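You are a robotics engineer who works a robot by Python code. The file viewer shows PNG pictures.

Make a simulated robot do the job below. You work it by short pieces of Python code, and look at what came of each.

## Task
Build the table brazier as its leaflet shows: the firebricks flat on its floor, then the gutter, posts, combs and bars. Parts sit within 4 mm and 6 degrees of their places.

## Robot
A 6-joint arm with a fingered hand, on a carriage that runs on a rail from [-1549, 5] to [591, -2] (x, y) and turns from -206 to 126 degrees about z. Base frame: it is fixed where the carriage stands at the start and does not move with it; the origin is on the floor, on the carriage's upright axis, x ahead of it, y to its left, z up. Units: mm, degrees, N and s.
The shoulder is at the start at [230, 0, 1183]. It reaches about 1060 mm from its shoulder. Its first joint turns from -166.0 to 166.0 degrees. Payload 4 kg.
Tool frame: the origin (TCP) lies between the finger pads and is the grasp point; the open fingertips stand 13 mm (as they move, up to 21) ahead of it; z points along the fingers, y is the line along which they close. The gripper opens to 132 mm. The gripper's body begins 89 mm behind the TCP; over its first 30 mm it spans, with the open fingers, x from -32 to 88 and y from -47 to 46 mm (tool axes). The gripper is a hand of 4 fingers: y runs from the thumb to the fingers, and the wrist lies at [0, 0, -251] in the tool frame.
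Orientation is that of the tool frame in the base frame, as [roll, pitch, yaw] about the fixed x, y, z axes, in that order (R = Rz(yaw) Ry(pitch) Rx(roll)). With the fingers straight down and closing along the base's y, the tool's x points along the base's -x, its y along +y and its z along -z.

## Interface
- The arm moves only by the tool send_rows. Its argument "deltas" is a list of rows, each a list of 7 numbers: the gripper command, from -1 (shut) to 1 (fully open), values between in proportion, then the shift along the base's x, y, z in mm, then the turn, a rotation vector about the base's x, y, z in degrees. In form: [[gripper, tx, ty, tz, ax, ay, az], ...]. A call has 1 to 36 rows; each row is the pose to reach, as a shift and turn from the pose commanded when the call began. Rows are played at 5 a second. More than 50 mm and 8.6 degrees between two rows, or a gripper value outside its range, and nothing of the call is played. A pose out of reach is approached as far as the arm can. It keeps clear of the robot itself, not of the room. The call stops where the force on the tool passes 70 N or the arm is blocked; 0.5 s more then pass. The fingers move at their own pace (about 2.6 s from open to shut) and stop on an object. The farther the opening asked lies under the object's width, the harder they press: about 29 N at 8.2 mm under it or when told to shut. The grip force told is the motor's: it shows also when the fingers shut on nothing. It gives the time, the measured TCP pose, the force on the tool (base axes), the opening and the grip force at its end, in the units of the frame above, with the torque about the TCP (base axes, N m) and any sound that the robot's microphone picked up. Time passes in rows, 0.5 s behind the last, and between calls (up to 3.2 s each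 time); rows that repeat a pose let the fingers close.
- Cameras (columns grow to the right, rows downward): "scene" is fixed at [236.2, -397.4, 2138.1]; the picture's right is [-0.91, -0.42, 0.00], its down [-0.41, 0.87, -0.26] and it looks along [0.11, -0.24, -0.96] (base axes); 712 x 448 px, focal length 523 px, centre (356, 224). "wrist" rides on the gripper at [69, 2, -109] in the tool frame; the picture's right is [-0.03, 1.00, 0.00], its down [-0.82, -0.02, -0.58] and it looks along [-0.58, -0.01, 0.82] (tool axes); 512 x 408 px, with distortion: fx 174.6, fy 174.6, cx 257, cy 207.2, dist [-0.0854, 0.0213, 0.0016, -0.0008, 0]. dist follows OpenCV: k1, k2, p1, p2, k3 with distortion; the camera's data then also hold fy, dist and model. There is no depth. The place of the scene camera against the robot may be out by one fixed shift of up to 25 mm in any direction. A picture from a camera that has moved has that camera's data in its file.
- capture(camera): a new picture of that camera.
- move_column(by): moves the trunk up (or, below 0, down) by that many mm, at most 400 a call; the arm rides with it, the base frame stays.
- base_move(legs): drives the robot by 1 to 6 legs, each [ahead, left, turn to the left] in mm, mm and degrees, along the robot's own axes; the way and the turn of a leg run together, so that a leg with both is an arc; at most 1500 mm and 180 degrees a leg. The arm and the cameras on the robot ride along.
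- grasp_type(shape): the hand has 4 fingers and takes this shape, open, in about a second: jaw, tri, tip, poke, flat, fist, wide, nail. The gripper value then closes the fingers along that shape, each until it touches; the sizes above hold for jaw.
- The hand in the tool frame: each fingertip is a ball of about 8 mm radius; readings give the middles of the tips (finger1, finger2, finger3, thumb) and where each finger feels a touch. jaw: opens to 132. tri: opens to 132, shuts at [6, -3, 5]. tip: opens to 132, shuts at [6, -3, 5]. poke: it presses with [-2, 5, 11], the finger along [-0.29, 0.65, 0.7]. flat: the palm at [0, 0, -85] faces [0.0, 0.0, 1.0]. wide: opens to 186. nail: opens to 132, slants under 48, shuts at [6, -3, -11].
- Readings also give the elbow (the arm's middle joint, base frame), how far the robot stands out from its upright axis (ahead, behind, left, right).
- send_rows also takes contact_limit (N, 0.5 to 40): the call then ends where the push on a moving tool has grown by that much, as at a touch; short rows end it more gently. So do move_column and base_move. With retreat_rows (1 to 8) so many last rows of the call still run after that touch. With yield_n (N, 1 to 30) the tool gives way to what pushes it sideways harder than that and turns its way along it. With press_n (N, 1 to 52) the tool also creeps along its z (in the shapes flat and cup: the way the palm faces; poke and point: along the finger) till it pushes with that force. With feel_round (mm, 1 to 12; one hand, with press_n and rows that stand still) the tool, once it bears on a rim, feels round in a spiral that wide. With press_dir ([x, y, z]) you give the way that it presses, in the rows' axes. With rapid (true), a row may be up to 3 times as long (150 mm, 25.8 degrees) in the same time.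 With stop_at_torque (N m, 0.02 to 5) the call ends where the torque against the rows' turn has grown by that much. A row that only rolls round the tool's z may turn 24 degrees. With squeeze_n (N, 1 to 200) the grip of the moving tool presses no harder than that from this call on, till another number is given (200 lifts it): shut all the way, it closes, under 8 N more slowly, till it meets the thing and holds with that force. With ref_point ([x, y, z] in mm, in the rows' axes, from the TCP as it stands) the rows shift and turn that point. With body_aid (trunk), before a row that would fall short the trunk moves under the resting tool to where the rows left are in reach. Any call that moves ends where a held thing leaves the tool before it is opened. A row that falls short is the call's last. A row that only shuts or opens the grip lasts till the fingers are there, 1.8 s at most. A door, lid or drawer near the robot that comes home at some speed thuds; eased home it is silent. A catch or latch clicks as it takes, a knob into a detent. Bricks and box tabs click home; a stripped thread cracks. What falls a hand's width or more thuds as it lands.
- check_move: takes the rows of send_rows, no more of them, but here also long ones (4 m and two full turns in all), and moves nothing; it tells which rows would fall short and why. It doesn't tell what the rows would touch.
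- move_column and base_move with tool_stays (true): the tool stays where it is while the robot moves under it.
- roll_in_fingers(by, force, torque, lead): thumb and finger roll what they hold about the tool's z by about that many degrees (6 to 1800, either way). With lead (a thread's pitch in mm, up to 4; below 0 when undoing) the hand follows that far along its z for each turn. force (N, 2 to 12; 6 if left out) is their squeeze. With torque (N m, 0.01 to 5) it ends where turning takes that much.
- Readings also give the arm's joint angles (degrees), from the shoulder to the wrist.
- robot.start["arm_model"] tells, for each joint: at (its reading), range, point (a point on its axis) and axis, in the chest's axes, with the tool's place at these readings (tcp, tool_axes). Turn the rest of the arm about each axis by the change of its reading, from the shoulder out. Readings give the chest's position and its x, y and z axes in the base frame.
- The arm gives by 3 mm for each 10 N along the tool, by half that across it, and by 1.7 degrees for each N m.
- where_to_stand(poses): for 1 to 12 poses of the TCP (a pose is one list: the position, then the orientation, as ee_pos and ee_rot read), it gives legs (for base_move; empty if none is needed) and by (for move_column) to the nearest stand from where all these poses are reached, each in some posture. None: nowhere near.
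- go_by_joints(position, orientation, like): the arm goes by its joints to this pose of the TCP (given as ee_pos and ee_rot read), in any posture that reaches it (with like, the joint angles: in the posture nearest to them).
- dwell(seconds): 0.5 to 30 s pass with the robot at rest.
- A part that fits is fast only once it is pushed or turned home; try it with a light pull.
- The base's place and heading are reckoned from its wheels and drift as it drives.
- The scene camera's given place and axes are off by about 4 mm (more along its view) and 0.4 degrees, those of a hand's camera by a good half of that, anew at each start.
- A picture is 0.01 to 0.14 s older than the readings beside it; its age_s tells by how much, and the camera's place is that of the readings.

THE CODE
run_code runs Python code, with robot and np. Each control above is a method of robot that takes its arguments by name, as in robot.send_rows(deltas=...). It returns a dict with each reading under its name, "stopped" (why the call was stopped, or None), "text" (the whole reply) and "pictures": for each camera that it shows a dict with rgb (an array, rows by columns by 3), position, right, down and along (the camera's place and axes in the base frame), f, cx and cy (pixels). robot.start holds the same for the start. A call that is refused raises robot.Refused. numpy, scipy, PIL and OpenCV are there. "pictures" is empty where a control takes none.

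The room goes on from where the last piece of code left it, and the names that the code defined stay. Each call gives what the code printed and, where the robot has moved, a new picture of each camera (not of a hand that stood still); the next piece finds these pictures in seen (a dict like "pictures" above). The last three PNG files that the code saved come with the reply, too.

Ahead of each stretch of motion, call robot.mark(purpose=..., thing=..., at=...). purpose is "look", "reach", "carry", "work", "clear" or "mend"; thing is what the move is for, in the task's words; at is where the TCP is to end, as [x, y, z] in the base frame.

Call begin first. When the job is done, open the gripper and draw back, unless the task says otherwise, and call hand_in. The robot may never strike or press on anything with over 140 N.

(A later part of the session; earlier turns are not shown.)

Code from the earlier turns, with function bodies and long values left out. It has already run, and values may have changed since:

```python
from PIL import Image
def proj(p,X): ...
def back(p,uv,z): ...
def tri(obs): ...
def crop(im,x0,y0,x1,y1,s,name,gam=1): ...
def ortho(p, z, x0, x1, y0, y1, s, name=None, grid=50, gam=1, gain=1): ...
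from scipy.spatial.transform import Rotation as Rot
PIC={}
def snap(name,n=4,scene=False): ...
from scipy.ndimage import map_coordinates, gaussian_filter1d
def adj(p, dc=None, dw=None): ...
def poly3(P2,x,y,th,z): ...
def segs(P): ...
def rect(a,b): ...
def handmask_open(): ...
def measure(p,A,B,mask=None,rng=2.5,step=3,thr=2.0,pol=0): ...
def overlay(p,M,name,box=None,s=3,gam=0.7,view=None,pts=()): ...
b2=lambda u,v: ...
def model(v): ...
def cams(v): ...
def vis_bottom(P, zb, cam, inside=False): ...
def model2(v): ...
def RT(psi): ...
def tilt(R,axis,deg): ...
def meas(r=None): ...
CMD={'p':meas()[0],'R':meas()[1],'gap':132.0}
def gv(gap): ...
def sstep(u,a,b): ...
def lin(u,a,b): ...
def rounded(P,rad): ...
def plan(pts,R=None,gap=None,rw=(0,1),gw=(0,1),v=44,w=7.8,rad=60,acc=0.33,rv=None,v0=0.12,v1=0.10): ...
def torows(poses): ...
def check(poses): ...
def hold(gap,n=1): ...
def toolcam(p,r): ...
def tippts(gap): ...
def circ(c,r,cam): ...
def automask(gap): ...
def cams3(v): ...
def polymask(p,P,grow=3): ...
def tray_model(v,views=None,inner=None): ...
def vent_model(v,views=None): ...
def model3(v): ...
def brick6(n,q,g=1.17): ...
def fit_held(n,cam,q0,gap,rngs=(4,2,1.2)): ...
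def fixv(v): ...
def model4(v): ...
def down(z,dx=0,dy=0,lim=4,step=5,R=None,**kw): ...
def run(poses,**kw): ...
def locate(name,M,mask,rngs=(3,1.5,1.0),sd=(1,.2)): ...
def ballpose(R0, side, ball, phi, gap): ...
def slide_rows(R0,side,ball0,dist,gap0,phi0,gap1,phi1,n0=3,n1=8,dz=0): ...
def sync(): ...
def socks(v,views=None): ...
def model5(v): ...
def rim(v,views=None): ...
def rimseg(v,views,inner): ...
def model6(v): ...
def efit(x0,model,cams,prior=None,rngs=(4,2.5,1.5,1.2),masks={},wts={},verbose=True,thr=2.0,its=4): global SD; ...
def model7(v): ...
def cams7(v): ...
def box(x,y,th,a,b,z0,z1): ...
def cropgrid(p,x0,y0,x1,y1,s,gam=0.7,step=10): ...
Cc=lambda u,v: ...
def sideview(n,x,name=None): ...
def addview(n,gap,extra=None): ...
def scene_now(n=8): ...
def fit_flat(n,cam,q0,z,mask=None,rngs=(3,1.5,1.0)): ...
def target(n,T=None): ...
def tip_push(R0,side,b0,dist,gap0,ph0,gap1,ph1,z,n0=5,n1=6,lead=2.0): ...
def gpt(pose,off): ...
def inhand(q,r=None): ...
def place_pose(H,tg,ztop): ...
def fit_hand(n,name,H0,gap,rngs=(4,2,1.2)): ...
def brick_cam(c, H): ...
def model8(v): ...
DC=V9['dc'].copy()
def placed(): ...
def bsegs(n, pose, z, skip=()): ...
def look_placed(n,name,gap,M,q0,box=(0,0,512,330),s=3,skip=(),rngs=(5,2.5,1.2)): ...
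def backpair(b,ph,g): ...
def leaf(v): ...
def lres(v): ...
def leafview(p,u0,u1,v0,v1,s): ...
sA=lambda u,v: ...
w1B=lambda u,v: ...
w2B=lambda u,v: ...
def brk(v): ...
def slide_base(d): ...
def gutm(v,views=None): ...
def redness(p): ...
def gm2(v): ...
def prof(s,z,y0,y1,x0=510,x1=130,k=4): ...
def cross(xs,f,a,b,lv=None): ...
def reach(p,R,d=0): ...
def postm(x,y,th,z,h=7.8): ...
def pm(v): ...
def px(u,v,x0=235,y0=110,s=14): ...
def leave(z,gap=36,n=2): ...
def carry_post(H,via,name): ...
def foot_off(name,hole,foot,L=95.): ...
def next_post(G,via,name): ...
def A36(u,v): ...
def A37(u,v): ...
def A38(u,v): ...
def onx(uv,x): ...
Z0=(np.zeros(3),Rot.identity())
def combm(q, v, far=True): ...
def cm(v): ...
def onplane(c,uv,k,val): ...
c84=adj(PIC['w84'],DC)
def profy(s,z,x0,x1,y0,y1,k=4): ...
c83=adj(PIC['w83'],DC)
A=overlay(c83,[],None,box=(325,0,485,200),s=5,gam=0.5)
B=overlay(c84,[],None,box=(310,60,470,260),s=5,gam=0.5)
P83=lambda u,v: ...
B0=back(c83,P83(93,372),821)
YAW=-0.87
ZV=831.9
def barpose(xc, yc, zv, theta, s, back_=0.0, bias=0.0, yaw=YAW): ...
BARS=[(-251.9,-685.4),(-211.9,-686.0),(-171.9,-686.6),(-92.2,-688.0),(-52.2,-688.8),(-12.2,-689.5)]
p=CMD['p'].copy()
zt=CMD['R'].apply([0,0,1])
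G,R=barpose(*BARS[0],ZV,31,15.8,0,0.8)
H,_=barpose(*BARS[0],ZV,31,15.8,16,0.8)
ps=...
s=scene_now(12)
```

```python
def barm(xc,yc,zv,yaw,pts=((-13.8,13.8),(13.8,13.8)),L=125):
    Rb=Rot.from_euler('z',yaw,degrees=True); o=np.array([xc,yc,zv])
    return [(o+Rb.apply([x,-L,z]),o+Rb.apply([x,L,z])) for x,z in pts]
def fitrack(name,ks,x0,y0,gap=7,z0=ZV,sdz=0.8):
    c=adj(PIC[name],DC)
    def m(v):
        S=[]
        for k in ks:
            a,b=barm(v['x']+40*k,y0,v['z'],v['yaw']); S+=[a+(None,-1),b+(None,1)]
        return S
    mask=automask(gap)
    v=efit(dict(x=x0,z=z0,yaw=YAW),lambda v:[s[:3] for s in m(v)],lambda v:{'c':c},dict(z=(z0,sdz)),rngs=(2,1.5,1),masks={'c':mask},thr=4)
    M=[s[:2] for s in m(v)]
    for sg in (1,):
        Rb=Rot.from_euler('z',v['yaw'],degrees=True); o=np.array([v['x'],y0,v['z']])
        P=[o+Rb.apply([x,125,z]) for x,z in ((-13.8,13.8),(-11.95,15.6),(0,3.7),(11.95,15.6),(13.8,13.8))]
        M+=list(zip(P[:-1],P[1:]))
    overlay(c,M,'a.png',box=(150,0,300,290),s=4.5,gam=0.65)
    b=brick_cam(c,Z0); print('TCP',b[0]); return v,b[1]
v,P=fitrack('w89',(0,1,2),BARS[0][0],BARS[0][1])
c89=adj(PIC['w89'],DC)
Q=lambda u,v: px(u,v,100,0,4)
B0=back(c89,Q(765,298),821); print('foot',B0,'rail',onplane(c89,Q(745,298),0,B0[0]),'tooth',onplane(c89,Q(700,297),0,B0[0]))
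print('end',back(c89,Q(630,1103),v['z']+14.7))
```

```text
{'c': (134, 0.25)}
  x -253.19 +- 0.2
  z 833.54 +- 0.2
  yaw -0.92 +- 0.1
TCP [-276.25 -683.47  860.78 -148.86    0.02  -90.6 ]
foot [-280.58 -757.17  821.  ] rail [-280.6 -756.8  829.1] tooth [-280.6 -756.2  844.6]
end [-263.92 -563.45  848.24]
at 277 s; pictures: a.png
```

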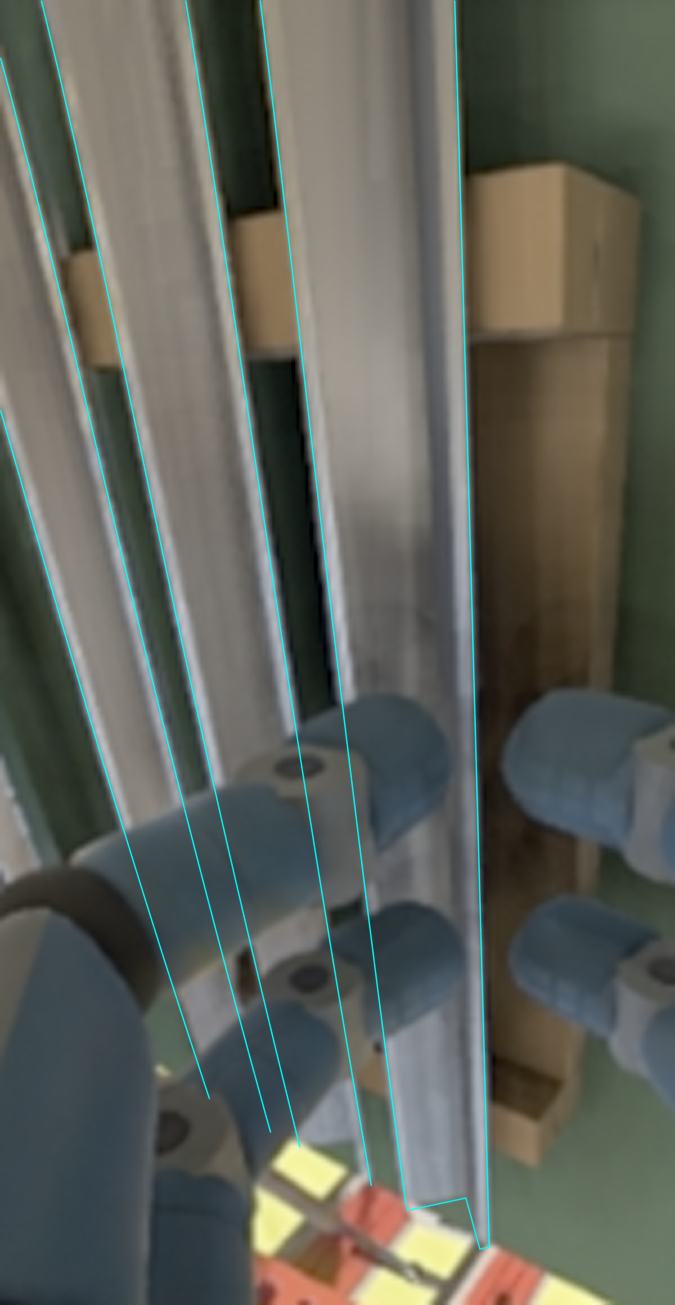

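```python
def slide(G,R,lim=3,step=4):
    p0=CMD['p'].copy(); n=int(np.ceil(np.linalg.norm(G-p0)/step)); rv=(R*CMD['R'].inv()).as_rotvec()
    return run([(p0+(G-p0)*i/n,Rot.from_rotvec(rv*min(1,i/2))*CMD['R'],CMD['gap']) for i in range(1,n+1)],contact_limit=lim)
G,R=barpose(-252.4,-686.0,832.8,31,15.8,0,0.8,yaw=-1.1)
print(G)
r=slide(G,R)
snap('w90',3)
if np.linalg.norm(CMD['p']-G)<2.5:
    r=run(hold(0,2),squeeze_n=14)
    if r['grip_force']<10 and not r['stopped']: r=run(hold(0,2),squeeze_n=14)
snap('w91',4,True); print(r['fingertips'])
A=overlay(PIC['w90'],[],None,box=(190,0,320,300),s=4.5,gam=0.6);B=overlay(PIC['w91'],[],None,box=(190,0,320,300),s=4.5,gam=0.6)
Image.fromarray(np.hstack([A,B])).save('a.png')
```

```text
[-265.18 -685.75  850.6 ]
time: 277.7 | ee_pos: [-266.3, -686.0, 850.5] | ee_rot: [-148.9, -0.1, -91.1] | wrist_force: [0.2, -0.4, -1.3] | wrist_torque: [0.0, -0.02, 0.0] | finger_gap: 6.7 | grip_force: 0.2 | joint angles: [70.9, 62.8, 0.0, 61.1, 17.5, 82.7, 28.7] | joints allow a turn about the tool's z of: [140.0, -200.0] | robot x, y, heading: [134.1, -0.1, -75.1]
   cmd [-265.18 -685.75  850.6 ] off [-1.12 -0.25 -0.1 ] tips [[18.5, 10.7, 5.0], [-18.4, 11.4, 5.1], [-17.7, -10.8, 5.0], [19.2, -12.3, 6.0]]
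time: 278.8 | ee_pos: [-264.8, -686.3, 850.2] | ee_rot: [-148.7, -0.1, -90.9] | wrist_force: [1.3, -0.4, 0.5] | mean force: [0.68, -0.13, 0.37] | wrist_torque: [0.02, -0.03, -0.01] | finger_gap: 0.0 | grip_force: 13.5 | touch: [[17.8, 0.7, 3.2], [-18.4, 0.4, 4.2], [-17.8, -1.3, 5.7], [17.5, -1.2, 6.5]] | joint angles: [70.9, 62.8, 0.0, 61.1, 17.6, 82.8, 28.7] | joints allow a turn about the tool's z of: [140.0, -200.0] | robot x, y, heading: [134.1, -0.1, -75.1]
   cmd [-265.18 -685.75  850.6 ] off [ 0.38 -0.55 -0.4 ] tips [[18.4, 5.5, 3.9], [-17.6, 5.6, 4.8], [-18.8, -5.6, 5.5], [18.1, -5.8, 4.7]]
[[18.4, 5.5, 3.9], [-17.6, 5.6, 4.8], [-18.8, -5.6, 5.5], [18.1, -5.8, 4.7]]
at 279 s; pictures: scene, wrist, a.png
```

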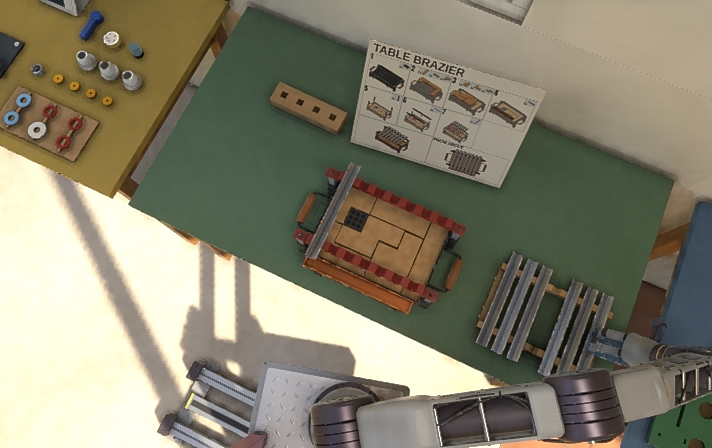

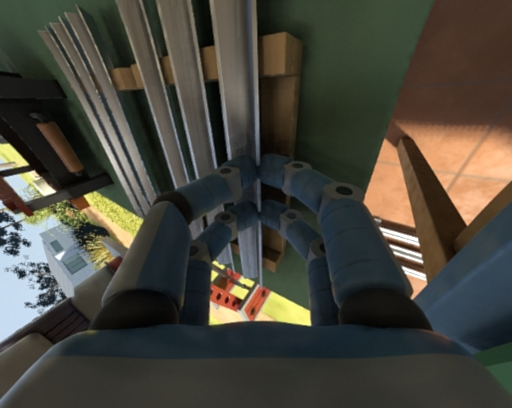

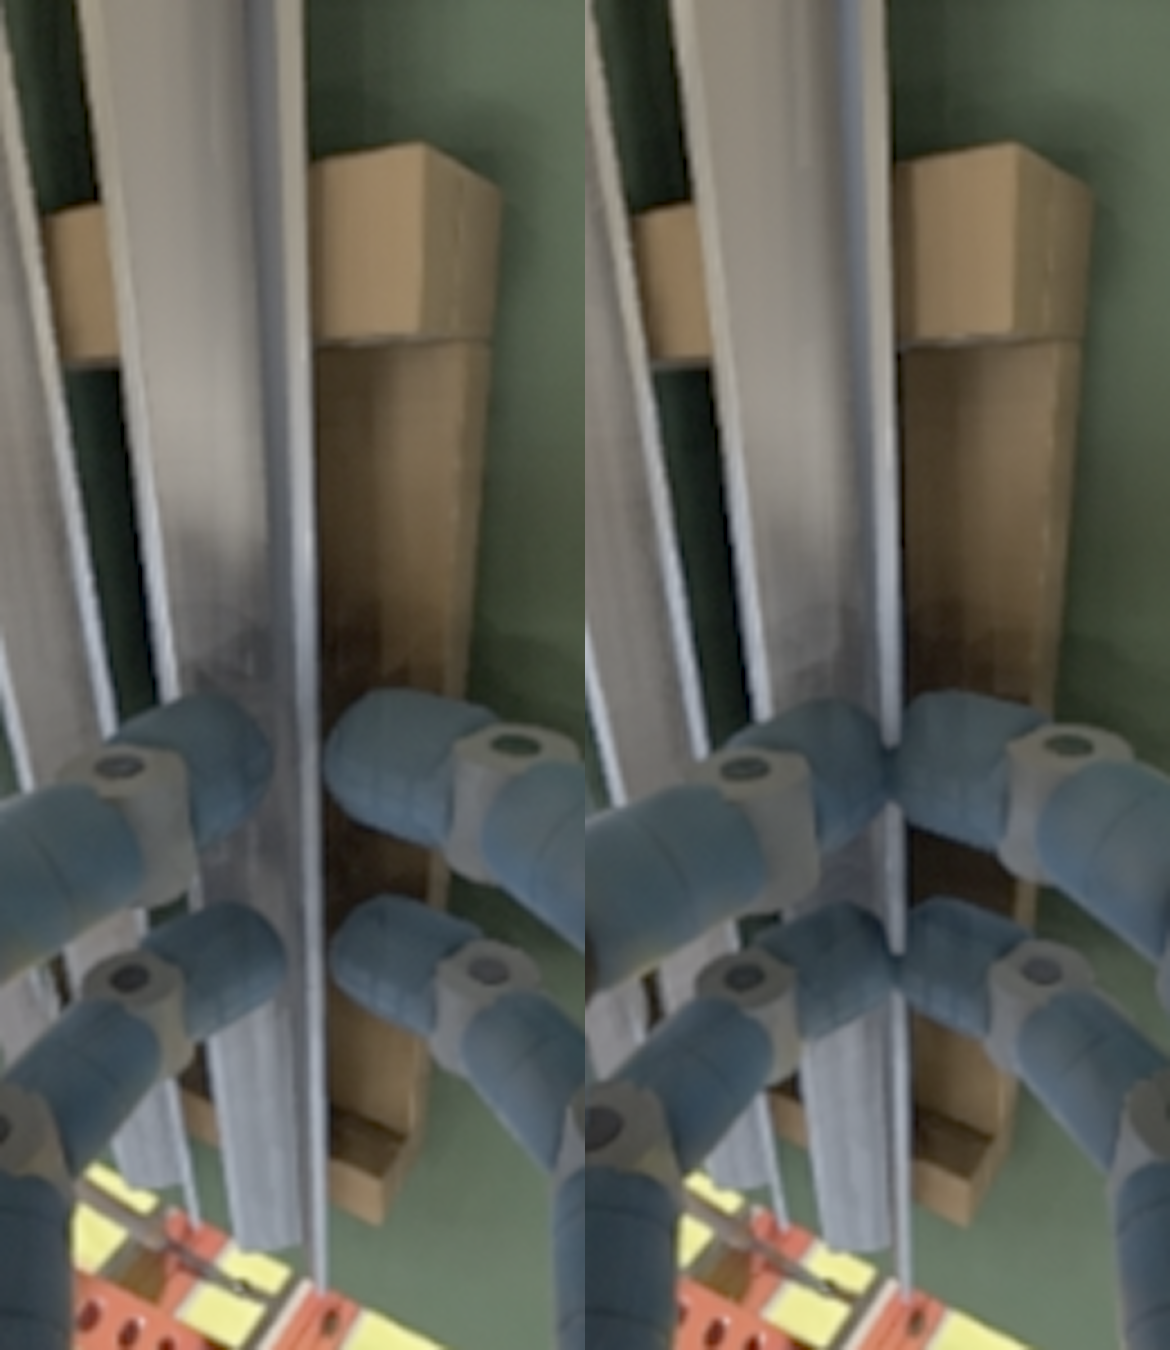

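```python
SLOT=lambda k:(319.6+40*(k-4),-692.2-0.14*(k-4))
ZC=961.3
def carry_bar(k,s,name,dy=0.):
    xs,ys=SLOT(k); G,R=barpose(xs,ys+dy,ZC,43,s,yaw=-0.3); H=G+[0,0,16]; p0=CMD['p'].copy()
    robot.mark(purpose='carry',thing='bar',at=G.tolist())
    xm=min(70,H[0]-70)
    pts=[p0+[-2,0,75 if p0[0]<-120 else 150],[xm,ys+2,1016],H+[-12,0,26],H] if xm-p0[0]>110 else [p0+[-2,0,165],H+[-12,0,26],H]
    ps=plan(pts,R=R,v=38,rad=60,rw=(0.15,0.8),acc=0.16,v0=0.06)
    for q in ps: print(np.round(q[0][[0,2]]),end=' ')
    if 'every row' in check(ps):
        r=run(ps); snap(name,4,True); print(r['fingertips'])
        sc=scene_now(16)
        a,_=ortho(sc,992.3,xs-45,xs+45,-840,-545,4,None,grid=10,gam=0.7)
        b=overlay(PIC[name],[],None,box=(190,0,320,295),s=4,gam=0.6)
        Image.fromarray(np.hstack([a,b])).save('a.png')
        return r
r=carry_bar(6,15.8,'w92')
```

```text
[-265.  856.] [-266.  867.] [-264.  884.] [-258.  906.] [-239.  928.] [-207.  942.] [-171.  951.] [-135.  961.] [-99. 971.] [-63. 980.] [-27. 990.] [   9. 1000.] [  46. 1008.] [  82. 1014.] [ 120. 1017.] [ 157. 1017.] [ 194. 1018.] [ 232. 1018.] [ 266. 1018.] [ 297. 1019.] [ 323. 1019.] [ 345. 1017.] [ 363. 1012.] [ 375. 1006.] [382. 999.] [385. 994.] 26 rows: every row is in reach
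fingertips at the last pose, as now bent (base frame): [[384.0, -710.0, 986.0], [384.0, -674.0, 986.0], [393.0, -674.0, 994.0], [393.0, -710.0, 994.0]]
time: 284.5 | ee_pos: [384.6, -691.8, 992.6] | ee_rot: [-136.7, 0.1, -90.2] | wrist_force: [-0.3, 0.3, -1.7] | wrist_torque: [-0.01, 0.05, 0.01] | finger_gap: 0.0 | grip_force: 14.4 | touch: [[18.4, 0.9, 3.5], [-18.1, 1.2, 5.2], [-18.0, -1.0, 4.4], [18.6, -1.6, 5.1]] | joint angles: [14.4, 19.5, 0.0, 127.5, 60.4, 52.1, 43.9] | joints allow a turn about the tool's z of: [120.0, -210.0] | robot x, y, heading: [134.1, -0.1, -75.1]
   cmd [ 385.26 -692.4   993.78] off [-0.66  0.6  -1.18] tips [[18.4, 5.5, 3.9], [-17.6, 5.6, 4.8], [-18.8, -5.6, 5.5], [18.8, -5.4, 5.1]]
[[18.4, 5.5, 3.9], [-17.6, 5.6, 4.8], [-18.8, -5.6, 5.5], [18.8, -5.4, 5.1]]
at 284 s; pictures: scene, wrist, a.png
```

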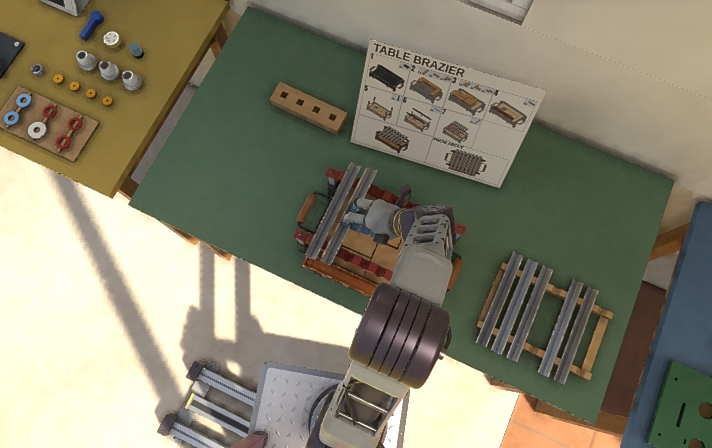

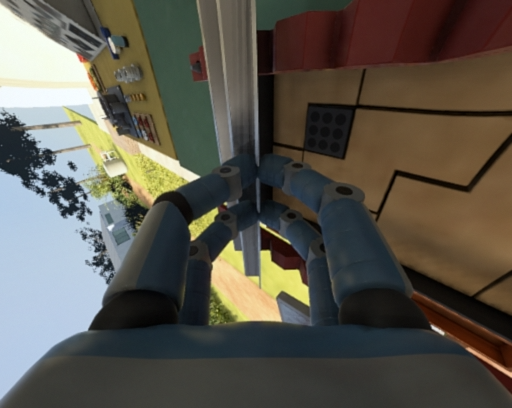

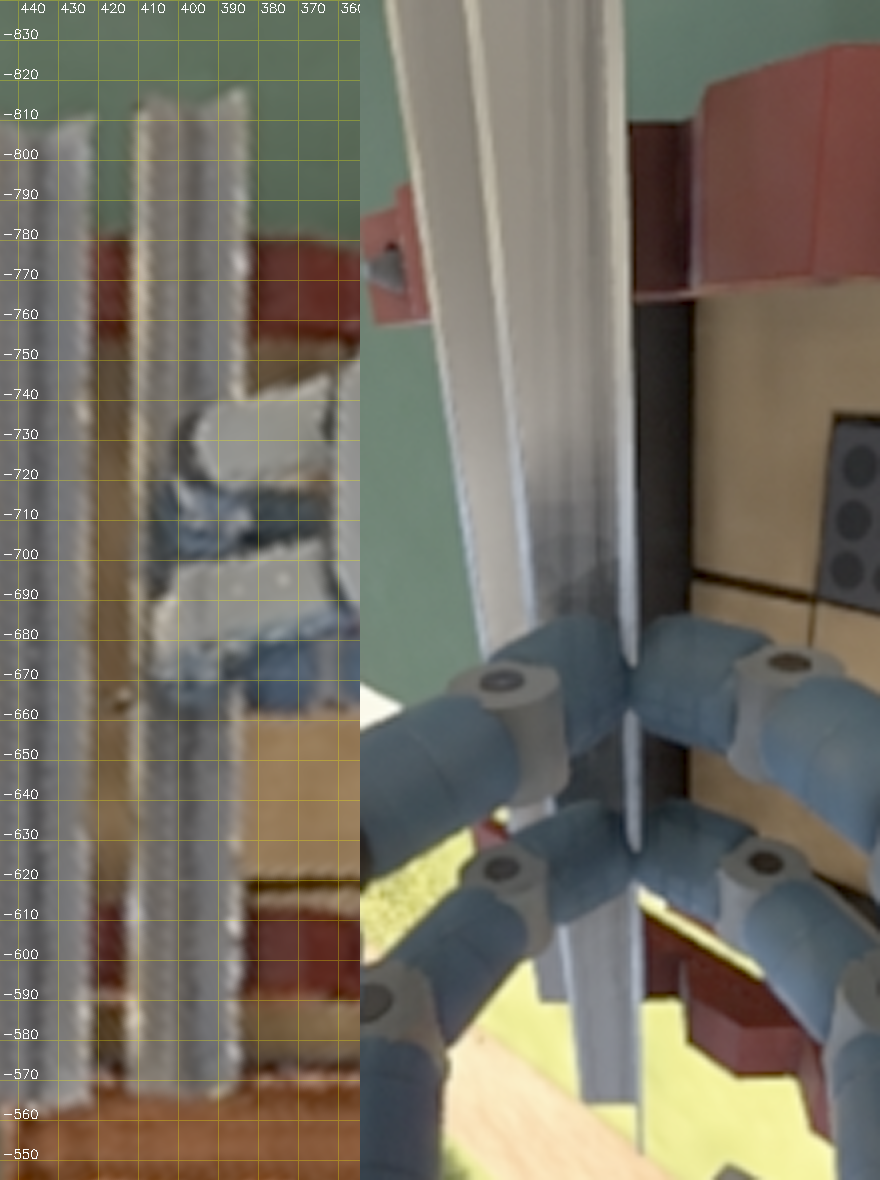

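```python
def set_bar(k,name,dx=0.,dy=0.):
    xs,ys=SLOT(k)
    r=down(971,dx=dx,dy=dy,lim=3,step=3.5)
    if not r['stopped'] or r['ee_pos'][2]>982: print('CHECK'); return None
    return r
def release_bar(k,name):
    xs,ys=SLOT(k); p=CMD['p'].copy(); zt=CMD['R'].apply([0,0,1])
    robot.mark(purpose='clear',thing='bar',at=(p-zt*30).tolist())
    r=run(hold(10,1)); snap(name,3)
    sc=scene_now(16); a,_=ortho(sc,976,xs-45,xs+85,-840,-545,4,'b.png',grid=10,gam=0.7); return r
def reach_bar(i,name,theta=40,s=14.8):
    p=CMD['p'].copy(); zt=CMD['R'].apply([0,0,1]); x,y=BARS[i]; x-=0.5
    G,R=barpose(x,y-0.5,832.7,theta,s,0,0.4,yaw=-1.1); H,_=barpose(x,y-0.5,832.7,theta,s,16,0.4,yaw=-1.1)
    robot.mark(purpose='reach',thing='bar',at=G.tolist())
    xm=min(120,p[0]-60)
    pts=[p-zt*45,[xm,y,1012],[min(H[0]-12,xm-70),y,960 if H[0]<-120 else 985],H+[-14,0,22],H]
    ps=plan(pts,R=R,gap=10,v=44,rad=55,rw=(0.2,0.8))
    for q in ps: print(np.round(q[0][[0,2]]),end=' ')
    if 'every row' in check(ps):
        r=run(ps); snap(name,6,True)
        ks=[j for j in range(3) if any(abs(BARS[m][0]-BARS[i][0]-40*j)<3 for m in range(i,6))]
        v,P=fitrack(name,ks,x,y,gap=10,z0=833.)
        return v,P
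r=set_bar(6,'w93',dx=0.5)
if r:
    release_bar(6,'w93'); v,P=reach_bar(1,'w94')
```

```text
time: 286.5 | ee_pos: [386.4, -693.2, 975.3] | ee_rot: [-136.6, 0.0, -90.3] | wrist_force: [1.0, 0.1, 0.8] | wrist_torque: [-0.04, -0.03, 0.0] | finger_gap: 0.0 | grip_force: 13.2 | touch: [[18.1, 1.5, 3.7], [-19.0, 0.2, 3.8], [-17.7, -0.4, 5.0], [18.9, -0.6, 5.3]] | joint angles: [14.3, 21.6, 0.0, 128.0, 62.4, 50.8, 40.7] | joints allow a turn about the tool's z of: [130.0, -210.0] | robot x, y, heading: [134.1, -0.1, -75.1] | stopped in row 7: the force on the tool changed by as much as was asked; the commanded pose now lies on the row's line, as far along as the tool got
   cmd [ 385.76 -692.4   975.6 ] gap 0.0
time: 288.0 | ee_pos: [386.2, -693.3, 975.3] | ee_rot: [-136.6, 0.1, -90.3] | wrist_force: [-0.7, -0.3, 0.4] | mean force: [0.18, 0.05, 0.31] | wrist_torque: [-0.01, 0.01, 0.0] | finger_gap: 11.4 | grip_force: 0.1 | joint angles: [14.3, 21.6, 0.0, 128.0, 62.4, 50.8, 40.8] | joints allow a turn about the tool's z of: [130.0, -210.0] | robot x, y, heading: [134.1, -0.1, -75.1]
   cmd [ 385.76 -692.4   975.6 ] off [ 0.44 -0.9  -0.3 ] tips [[18.3, 12.0, 4.2], [-18.3, 12.8, 5.0], [-18.4, -12.6, 4.5], [19.8, -12.8, 5.0]]
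[377. 984.] [355. 998.] [ 317. 1008.] [ 274. 1010.] [ 230. 1010.] [ 187. 1011.] [ 144. 1011.] [ 101. 1008.] [  58. 1003.] [ 15. 997.] [-27. 991.] [-70. 985.] [-113.  979.] [-156.  973.] [-198.  967.] [-237.  950.] [-250.  915.] [-247.  887.] [-241.  868.] [-237.  860.] 20 rows: every row is in reach
fingertips at the last pose, as now bent (base frame): [[-244.0, -704.0, 850.0], [-243.0, -668.0, 848.0], [-224.0, -668.0, 864.0], [-224.0, -704.0, 865.0]]
time: 292.4 | ee_pos: [-237.3, -685.8, 861.4] | ee_rot: [-139.5, -0.1, -90.9] | wrist_force: [0.0, 0.1, 0.1] | wrist_torque: [0.02, -0.01, -0.02] | finger_gap: 11.4 | grip_force: 0.1 | joint angles: [71.1, 64.3, 0.0, 60.1, 21.8, 90.5, 28.0] | joints allow a turn about the tool's z of: [140.0, -200.0] | robot x, y, heading: [134.1, -0.1, -75.1]
   cmd [-236.83 -686.03  860.28] off [-0.47  0.23  1.12] tips [[17.7, 13.1, 4.5], [-18.3, 12.8, 5.0], [-19.0, -12.2, 5.1], [18.5, -12.1, 4.7]]
{'c': (102, 0.19)}
  x -213.84 +- 0.3
  z 833.41 +- 0.3
  yaw -0.67 +- 0.1
TCP [-236.63 -686.22  860.11 -139.64   -0.1   -90.92]
at 292 s; pictures: scene, wrist, b.png, a.png
```

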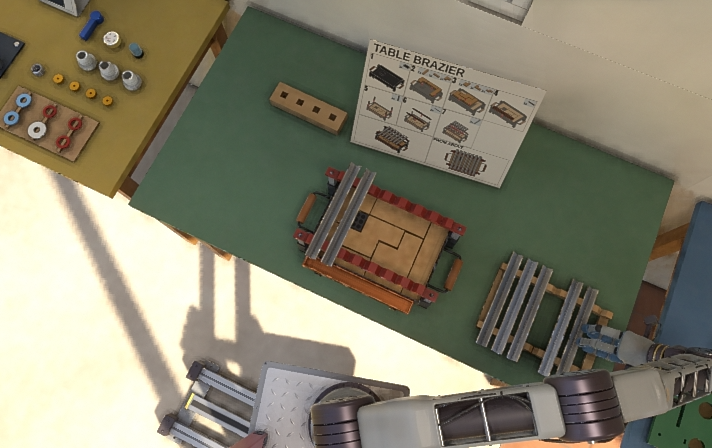

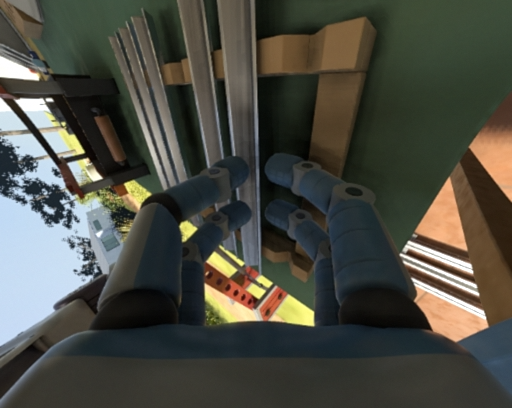

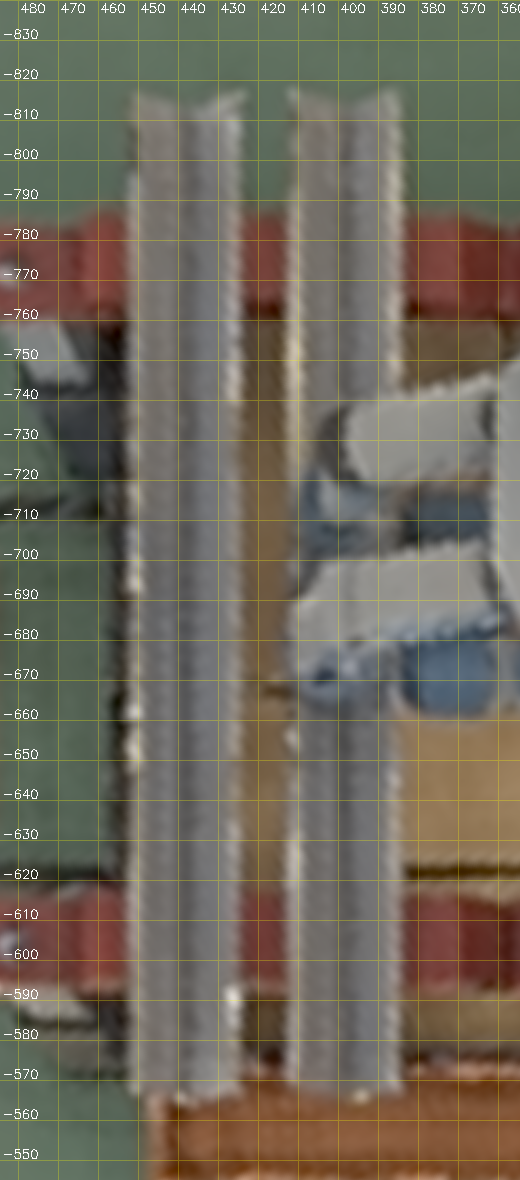

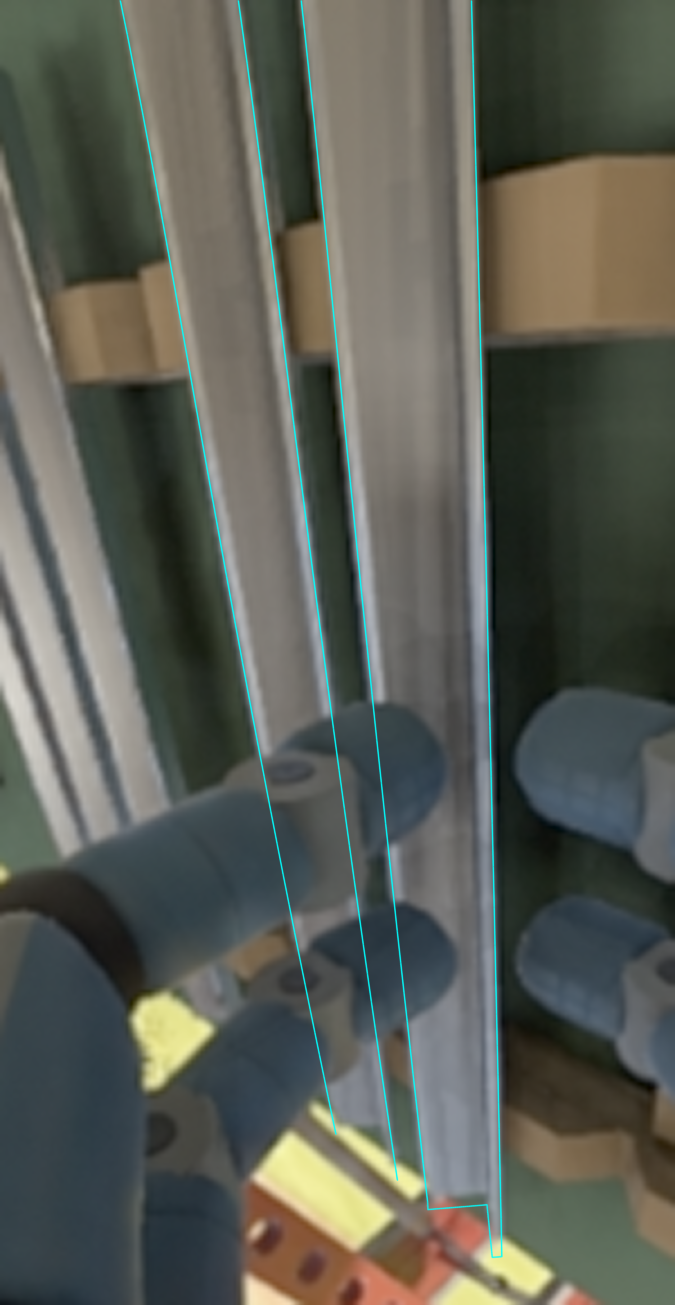

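```python
def pinch_bar(i,v,P,name,theta=40,s=14.8):
    off=CMD['p']-P; off[1]=0
    G,R=barpose(v['x']+0.5,BARS[i][1]-0.5,v['z']-0.5,theta,s,0,0.3,yaw=-1.1); G=G+0.5*off
    r=slide(G,R)
    if np.linalg.norm(CMD['p']-G)>2.5: print('stopped short',G); snap(name,3); return None
    r=run(hold(0,2),squeeze_n=14)
    if r['grip_force']<10 and not r['stopped']: r=run(hold(0,2),squeeze_n=14)
    snap(name,3); T=r['touch']; print(T,r['fingertips'])
    ok=r['grip_force']>10 and all(isinstance(t,(list,tuple)) and len(t)==3 for t in T) and all(abs(t[2]-f[2])<2.6 for t,f in zip(T,r['fingertips']))
    return r if ok else None
r=pinch_bar(1,v,P,'w95')
if r: r=carry_bar(5,14.8,'w96')
```

```text
time: 293.7 | ee_pos: [-227.2, -686.8, 849.5] | ee_rot: [-139.8, -0.2, -90.9] | wrist_force: [0.2, -0.3, 2.1] | wrist_torque: [0.04, 0.05, 0.0] | finger_gap: 11.3 | grip_force: 0.0 | touch: [[17.0, 35.4, -4.0], [-17.9, 36.4, -3.9], -, -] | joint angles: [70.6, 63.9, 0.0, 62.7, 22.0, 88.2, 27.6] | joints allow a turn about the tool's z of: [140.0, -200.0] | robot x, y, heading: [134.1, -0.1, -75.1]
   cmd [-226.62 -686.25  849.19] off [-0.58 -0.55  0.31] tips [[18.3, 11.9, 5.0], [-18.2, 12.0, 4.0], [-19.0, -12.2, 5.1], [18.5, -12.1, 4.7]]
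time: 295.0 | ee_pos: [-227.0, -686.1, 849.3] | ee_rot: [-139.8, -0.2, -90.9] | wrist_force: [0.0, 0.8, -0.1] | mean force: [-0.47, 0.02, 0.53] | wrist_torque: [0.01, 0.03, 0.03] | finger_gap: 0.0 | grip_force: 14.0 | touch: [[17.9, 1.3, 4.6], [-17.3, 1.0, 4.0], [-17.6, -0.8, 5.5], [18.0, -1.1, 4.3]] | joint angles: [70.6, 64.0, 0.0, 62.7, 22.1, 88.2, 27.6] | joints allow a turn about the tool's z of: [140.0, -200.0] | robot x, y, heading: [134.1, -0.1, -75.1]
   cmd [-226.62 -686.25  849.19] off [-0.38  0.15  0.11] tips [[18.5, 6.0, 4.8], [-18.4, 6.0, 5.1], [-17.0, -5.6, 4.7], [18.1, -8.4, 3.9]]
[[17.9, 1.3, 4.6], [-17.3, 1.0, 4.0], [-17.6, -0.8, 5.5], [18.0, -1.1, 4.3]] [[18.5, 6.0, 4.8], [-18.4, 6.0, 5.1], [-17.0, -5.6, 4.7], [18.1, -8.4, 3.9]]
[-227.  855.] [-227.  866.] [-226.  883.] [-219.  904.] [-201.  927.] [-171.  942.] [-135.  953.] [-99. 964.] [-63. 975.] [-28. 986.] [  8. 997.] [  44. 1007.] [  81. 1013.] [ 118. 1016.] [ 155. 1017.] [ 193. 1017.] [ 227. 1018.] [ 258. 1018.] [ 284. 1018.] [ 306. 1016.] [ 324. 1012.] [ 336. 1005.] [343. 998.] [346. 993.] 24 rows: every row is in reach
fingertips at the last pose, as now bent (base frame): [[345.0, -710.0, 985.0], [345.0, -674.0, 985.0], [354.0, -674.0, 994.0], [354.0, -710.0, 995.0]]
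time: 300.2 | ee_pos: [344.8, -691.5, 992.1] | ee_rot: [-136.9, 0.1, -90.2] | wrist_force: [0.4, 0.0, -1.3] | wrist_torque: [0.01, 0.02, 0.0] | finger_gap: 0.0 | grip_force: 14.4 | touch: [[18.1, -0.5, 5.7], [-17.5, 0.7, 4.8], [-18.1, -0.4, 4.6], [17.9, -1.5, 4.3]] | joint angles: [19.7, 19.6, 0.0, 127.4, 57.0, 54.4, 42.1] | joints allow a turn about the tool's z of: [130.0, -210.0] | robot x, y, heading: [134.1, -0.1, -75.1]
   cmd [ 345.96 -692.27  993.07] off [-1.16  0.77 -0.97] tips [[18.5, 6.0, 4.8], [-18.4, 6.0, 5.1], [-18.4, -5.4, 3.4], [18.1, -8.4, 3.9]]
[[18.5, 6.0, 4.8], [-18.4, 6.0, 5.1], [-18.4, -5.4, 3.4], [18.1, -8.4, 3.9]]
at 300 s; pictures: scene, wrist, a.png
```

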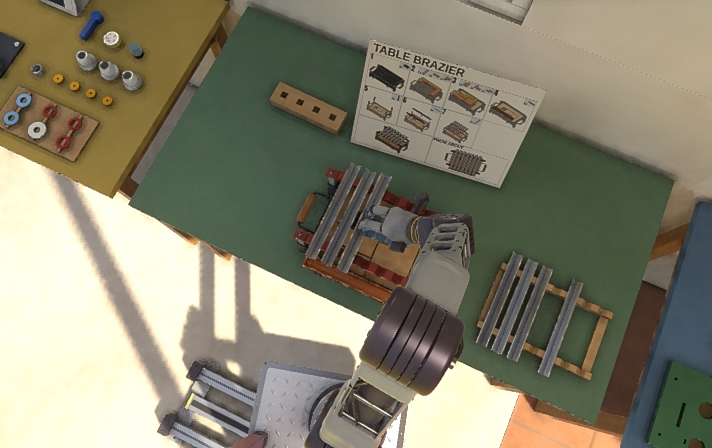

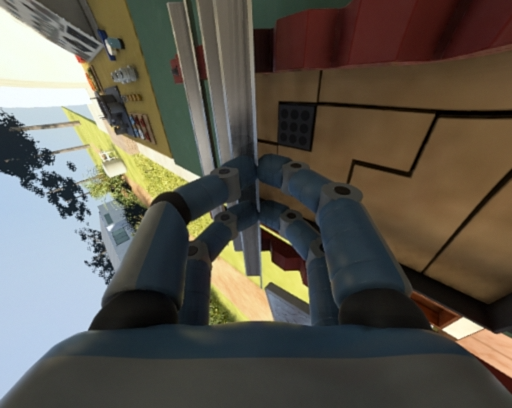

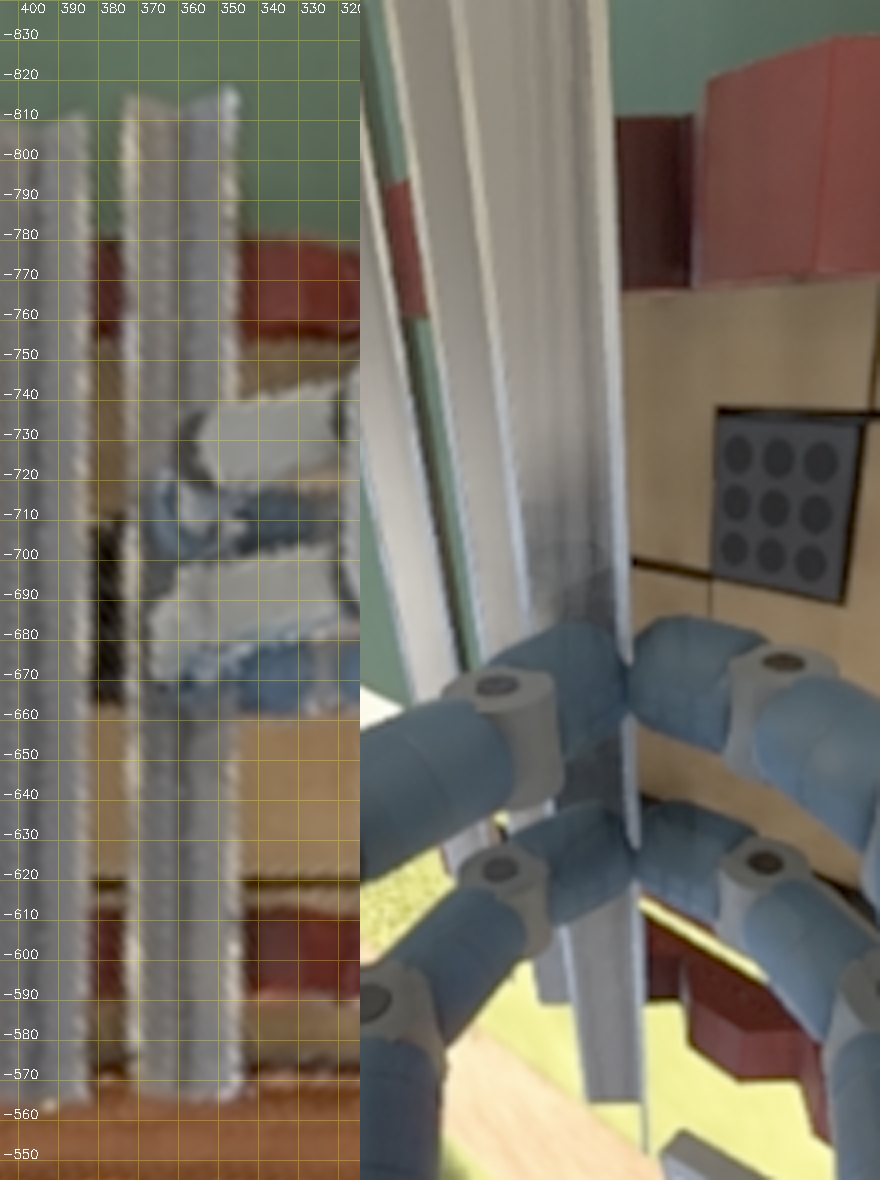

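```python
r=set_bar(5,'w97',dx=-0.6)
if r:
    release_bar(5,'w97'); v,P=reach_bar(2,'w98',theta=35,s=15.3)
```

```text
time: 302.2 | ee_pos: [344.8, -692.3, 976.0] | ee_rot: [-136.8, 0.0, -90.4] | wrist_force: [0.7, 1.0, 0.2] | wrist_torque: [0.0, -0.03, -0.03] | finger_gap: 0.6 | grip_force: 13.9 | touch: [[18.2, 0.3, 4.8], [-18.3, 0.0, 4.4], [-18.3, -1.3, 4.0], [17.8, -2.0, 3.4]] | joint angles: [19.8, 21.6, 0.0, 127.9, 58.5, 53.1, 39.4] | joints allow a turn about the tool's z of: [130.0, -210.0] | robot x, y, heading: [134.1, -0.1, -75.1] | stopped in row 7: the force on the tool changed by as much as was asked; the commanded pose now lies on the row's line, as far along as the tool got
   cmd [ 345.36 -692.27  976.3 ] gap 0.0
time: 303.7 | ee_pos: [344.7, -692.3, 976.1] | ee_rot: [-136.8, 0.0, -90.4] | wrist_force: [0.3, 0.2, 0.7] | mean force: [-0.03, -0.05, 0.16] | wrist_torque: [-0.05, 0.0, -0.03] | finger_gap: 10.9 | grip_force: 0.1 | joint angles: [19.8, 21.6, 0.0, 127.8, 58.5, 53.1, 39.4] | joints allow a turn about the tool's z of: [130.0, -210.0] | robot x, y, heading: [134.1, -0.1, -75.1]
   cmd [ 345.36 -692.27  976.3 ] off [-0.66 -0.03 -0.2 ] tips [[18.0, 11.5, 4.8], [-17.6, 12.2, 5.6], [-17.8, -11.9, 3.9], [18.2, -12.5, 5.0]]
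[336. 985.] [314. 999.] [ 275. 1009.] [ 232. 1010.] [ 188. 1011.] [ 145. 1011.] [ 102. 1008.] [  58. 1002.] [ 15. 995.] [-28. 989.] [-71. 982.] [-113.  975.] [-156.  968.] [-196.  952.] [-210.  917.] [-207.  888.] [-201.  869.] [-197.  861.] 18 rows: every row is in reach
fingertips at the last pose, as now bent (base frame): [[-204.0, -704.0, 849.0], [-203.0, -668.0, 849.0], [-184.0, -669.0, 863.0], [-184.0, -705.0, 864.0]]
time: 307.7 | ee_pos: [-197.4, -686.8, 859.9] | ee_rot: [-144.8, 0.2, -91.1] | wrist_force: [0.5, -0.6, 0.0] | wrist_torque: [0.04, 0.01, 0.01] | finger_gap: 9.3 | grip_force: 0.1 | joint angles: [68.3, 56.7, 0.0, 74.4, 20.9, 78.9, 28.2] | joints allow a turn about the tool's z of: [140.0, -200.0] | robot x, y, heading: [134.1, -0.1, -75.1]
   cmd [-196.77 -686.63  860.95] off [-0.63 -0.17 -1.05] tips [[17.7, 12.2, 5.0], [-17.6, 12.2, 5.6], [-17.8, -12.6, 4.1], [17.9, -12.8, 5.3]]
{'c': (66, 0.42)}
  x -172.77 +- 0.4
  z 832.77 +- 0.4
  yaw -0.08 +- 0.1
TCP [-197.62 -686.15  859.85 -144.89    0.3   -91.24]
at 308 s; pictures: scene, wrist, b.png, a.png
```

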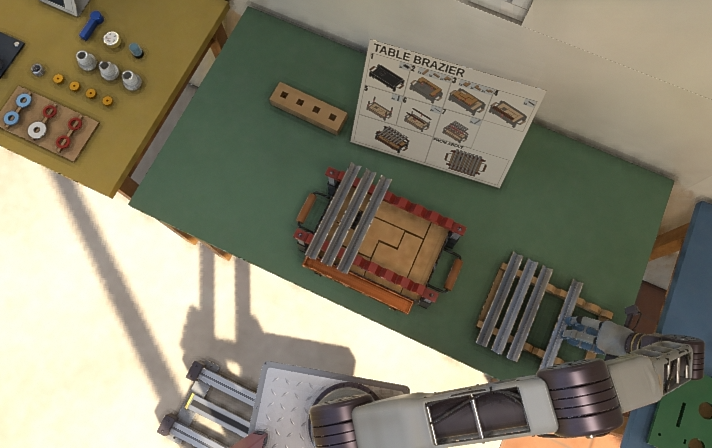

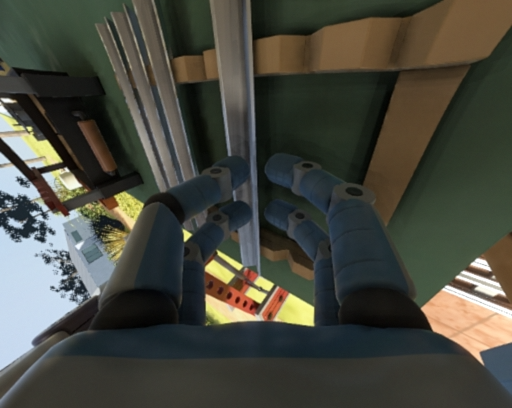

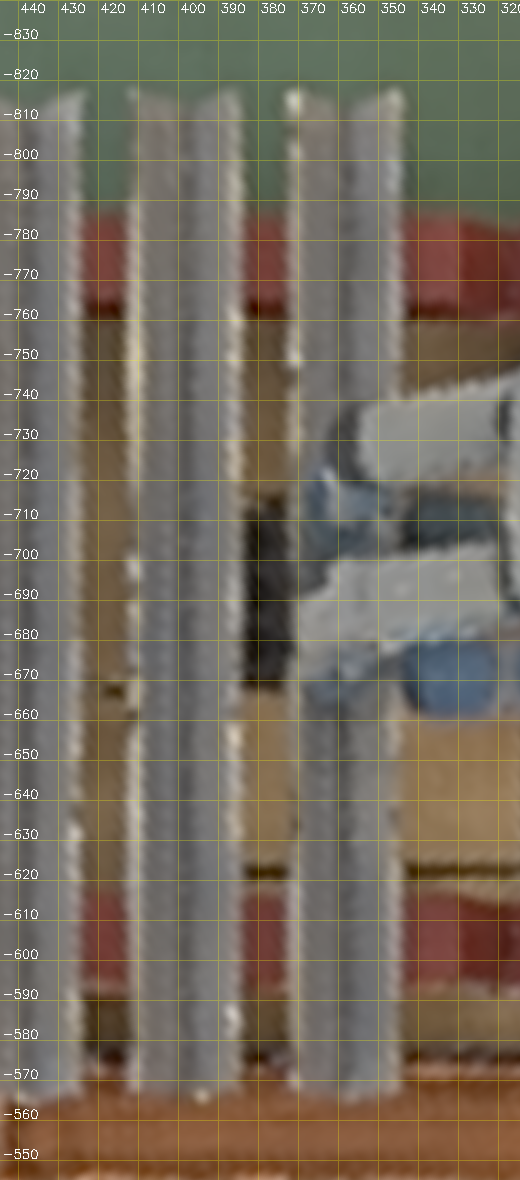

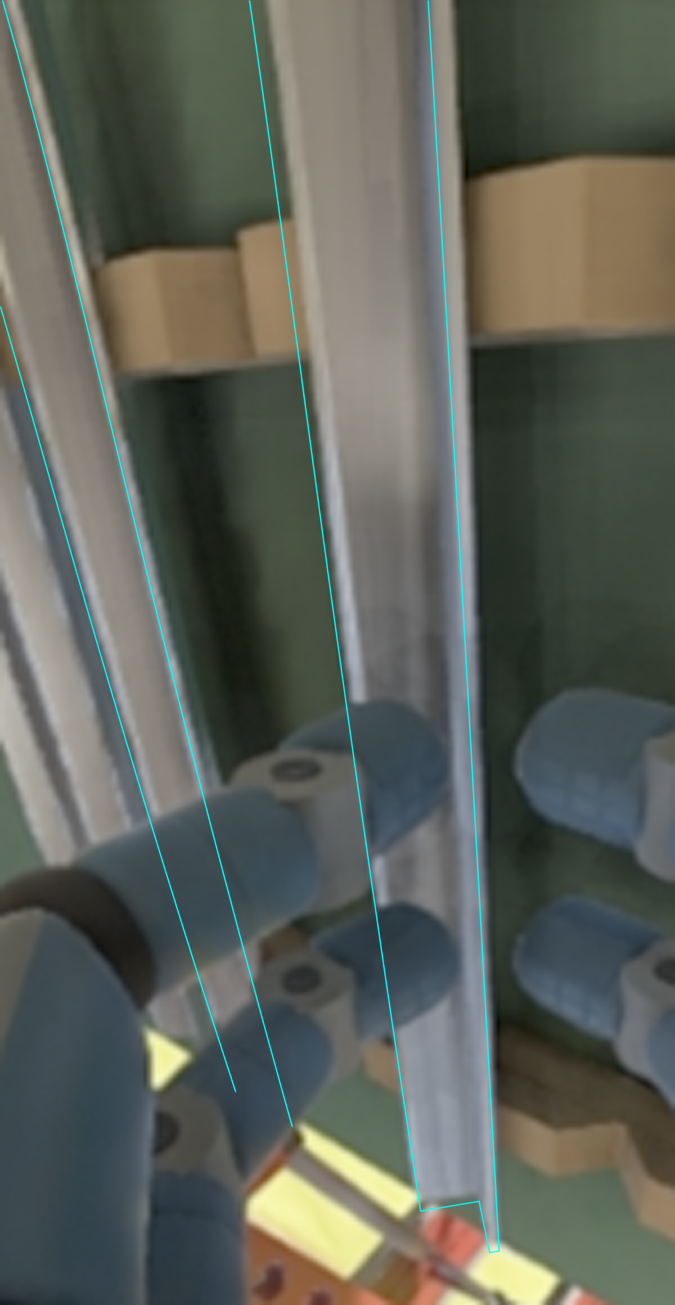

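```python
def fitrack(name,ks,x0,y0,gap=7,z0=833.,sdz=0.8):
    c=adj(PIC[name],DC); mask=automask(gap)
    def m(v):
        S=[]
        for k in ks:
            a,b=barm(v['x']+40*k,y0,v['z'],v['yaw']); S+=[a+(None,),b+(None,)]
        return S
    # coarse search: bright inside, dark outside
    g=c['rgb'].mean(2); best=[]
    for dx in np.arange(-4,4.1,0.25):
        sc=0
        for k in ks[:2]:
            for (A,B),sg in zip(barm(x0+dx+40*k,y0,z0,-0.85),(1,-1)):
                X=A+(B-A)*np.linspace(0.1,0.42,30)[:,None]; uv=proj(c,X)
                sc+=np.mean(map_coordinates(g,[uv[:,1],uv[:,0]-1.2*sg],order=1)-map_coordinates(g,[uv[:,1],uv[:,0]+1.2*sg],order=1))
        best.append((sc,dx))
    x0+=max(best)[1]
    v=efit(dict(x=x0,z=z0,yaw=-0.85),m,lambda v:{'c':c},dict(z=(z0,sdz),yaw=(-0.85,0.15)),rngs=(1.2,1),masks={'c':mask},thr=4)
    overlay(c,[s[:2] for s in m(v)],'a.png',box=(150,0,300,290),s=4.5,gam=0.65)
    b=brick_cam(c,Z0); print('TCP',b[0]); return v,b[1]
v,P=fitrack('w98',[0,2],-173,BARS[2][1],gap=10)
```

```text
{'c': (98, 0.2)}
  x -174.18 +- 0.2
  z 832.57 +- 0.2
  yaw -0.97 +- 0.1
TCP [-197.62 -686.15  859.85 -144.89    0.3   -91.24]
at 308 s; pictures: a.png
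```

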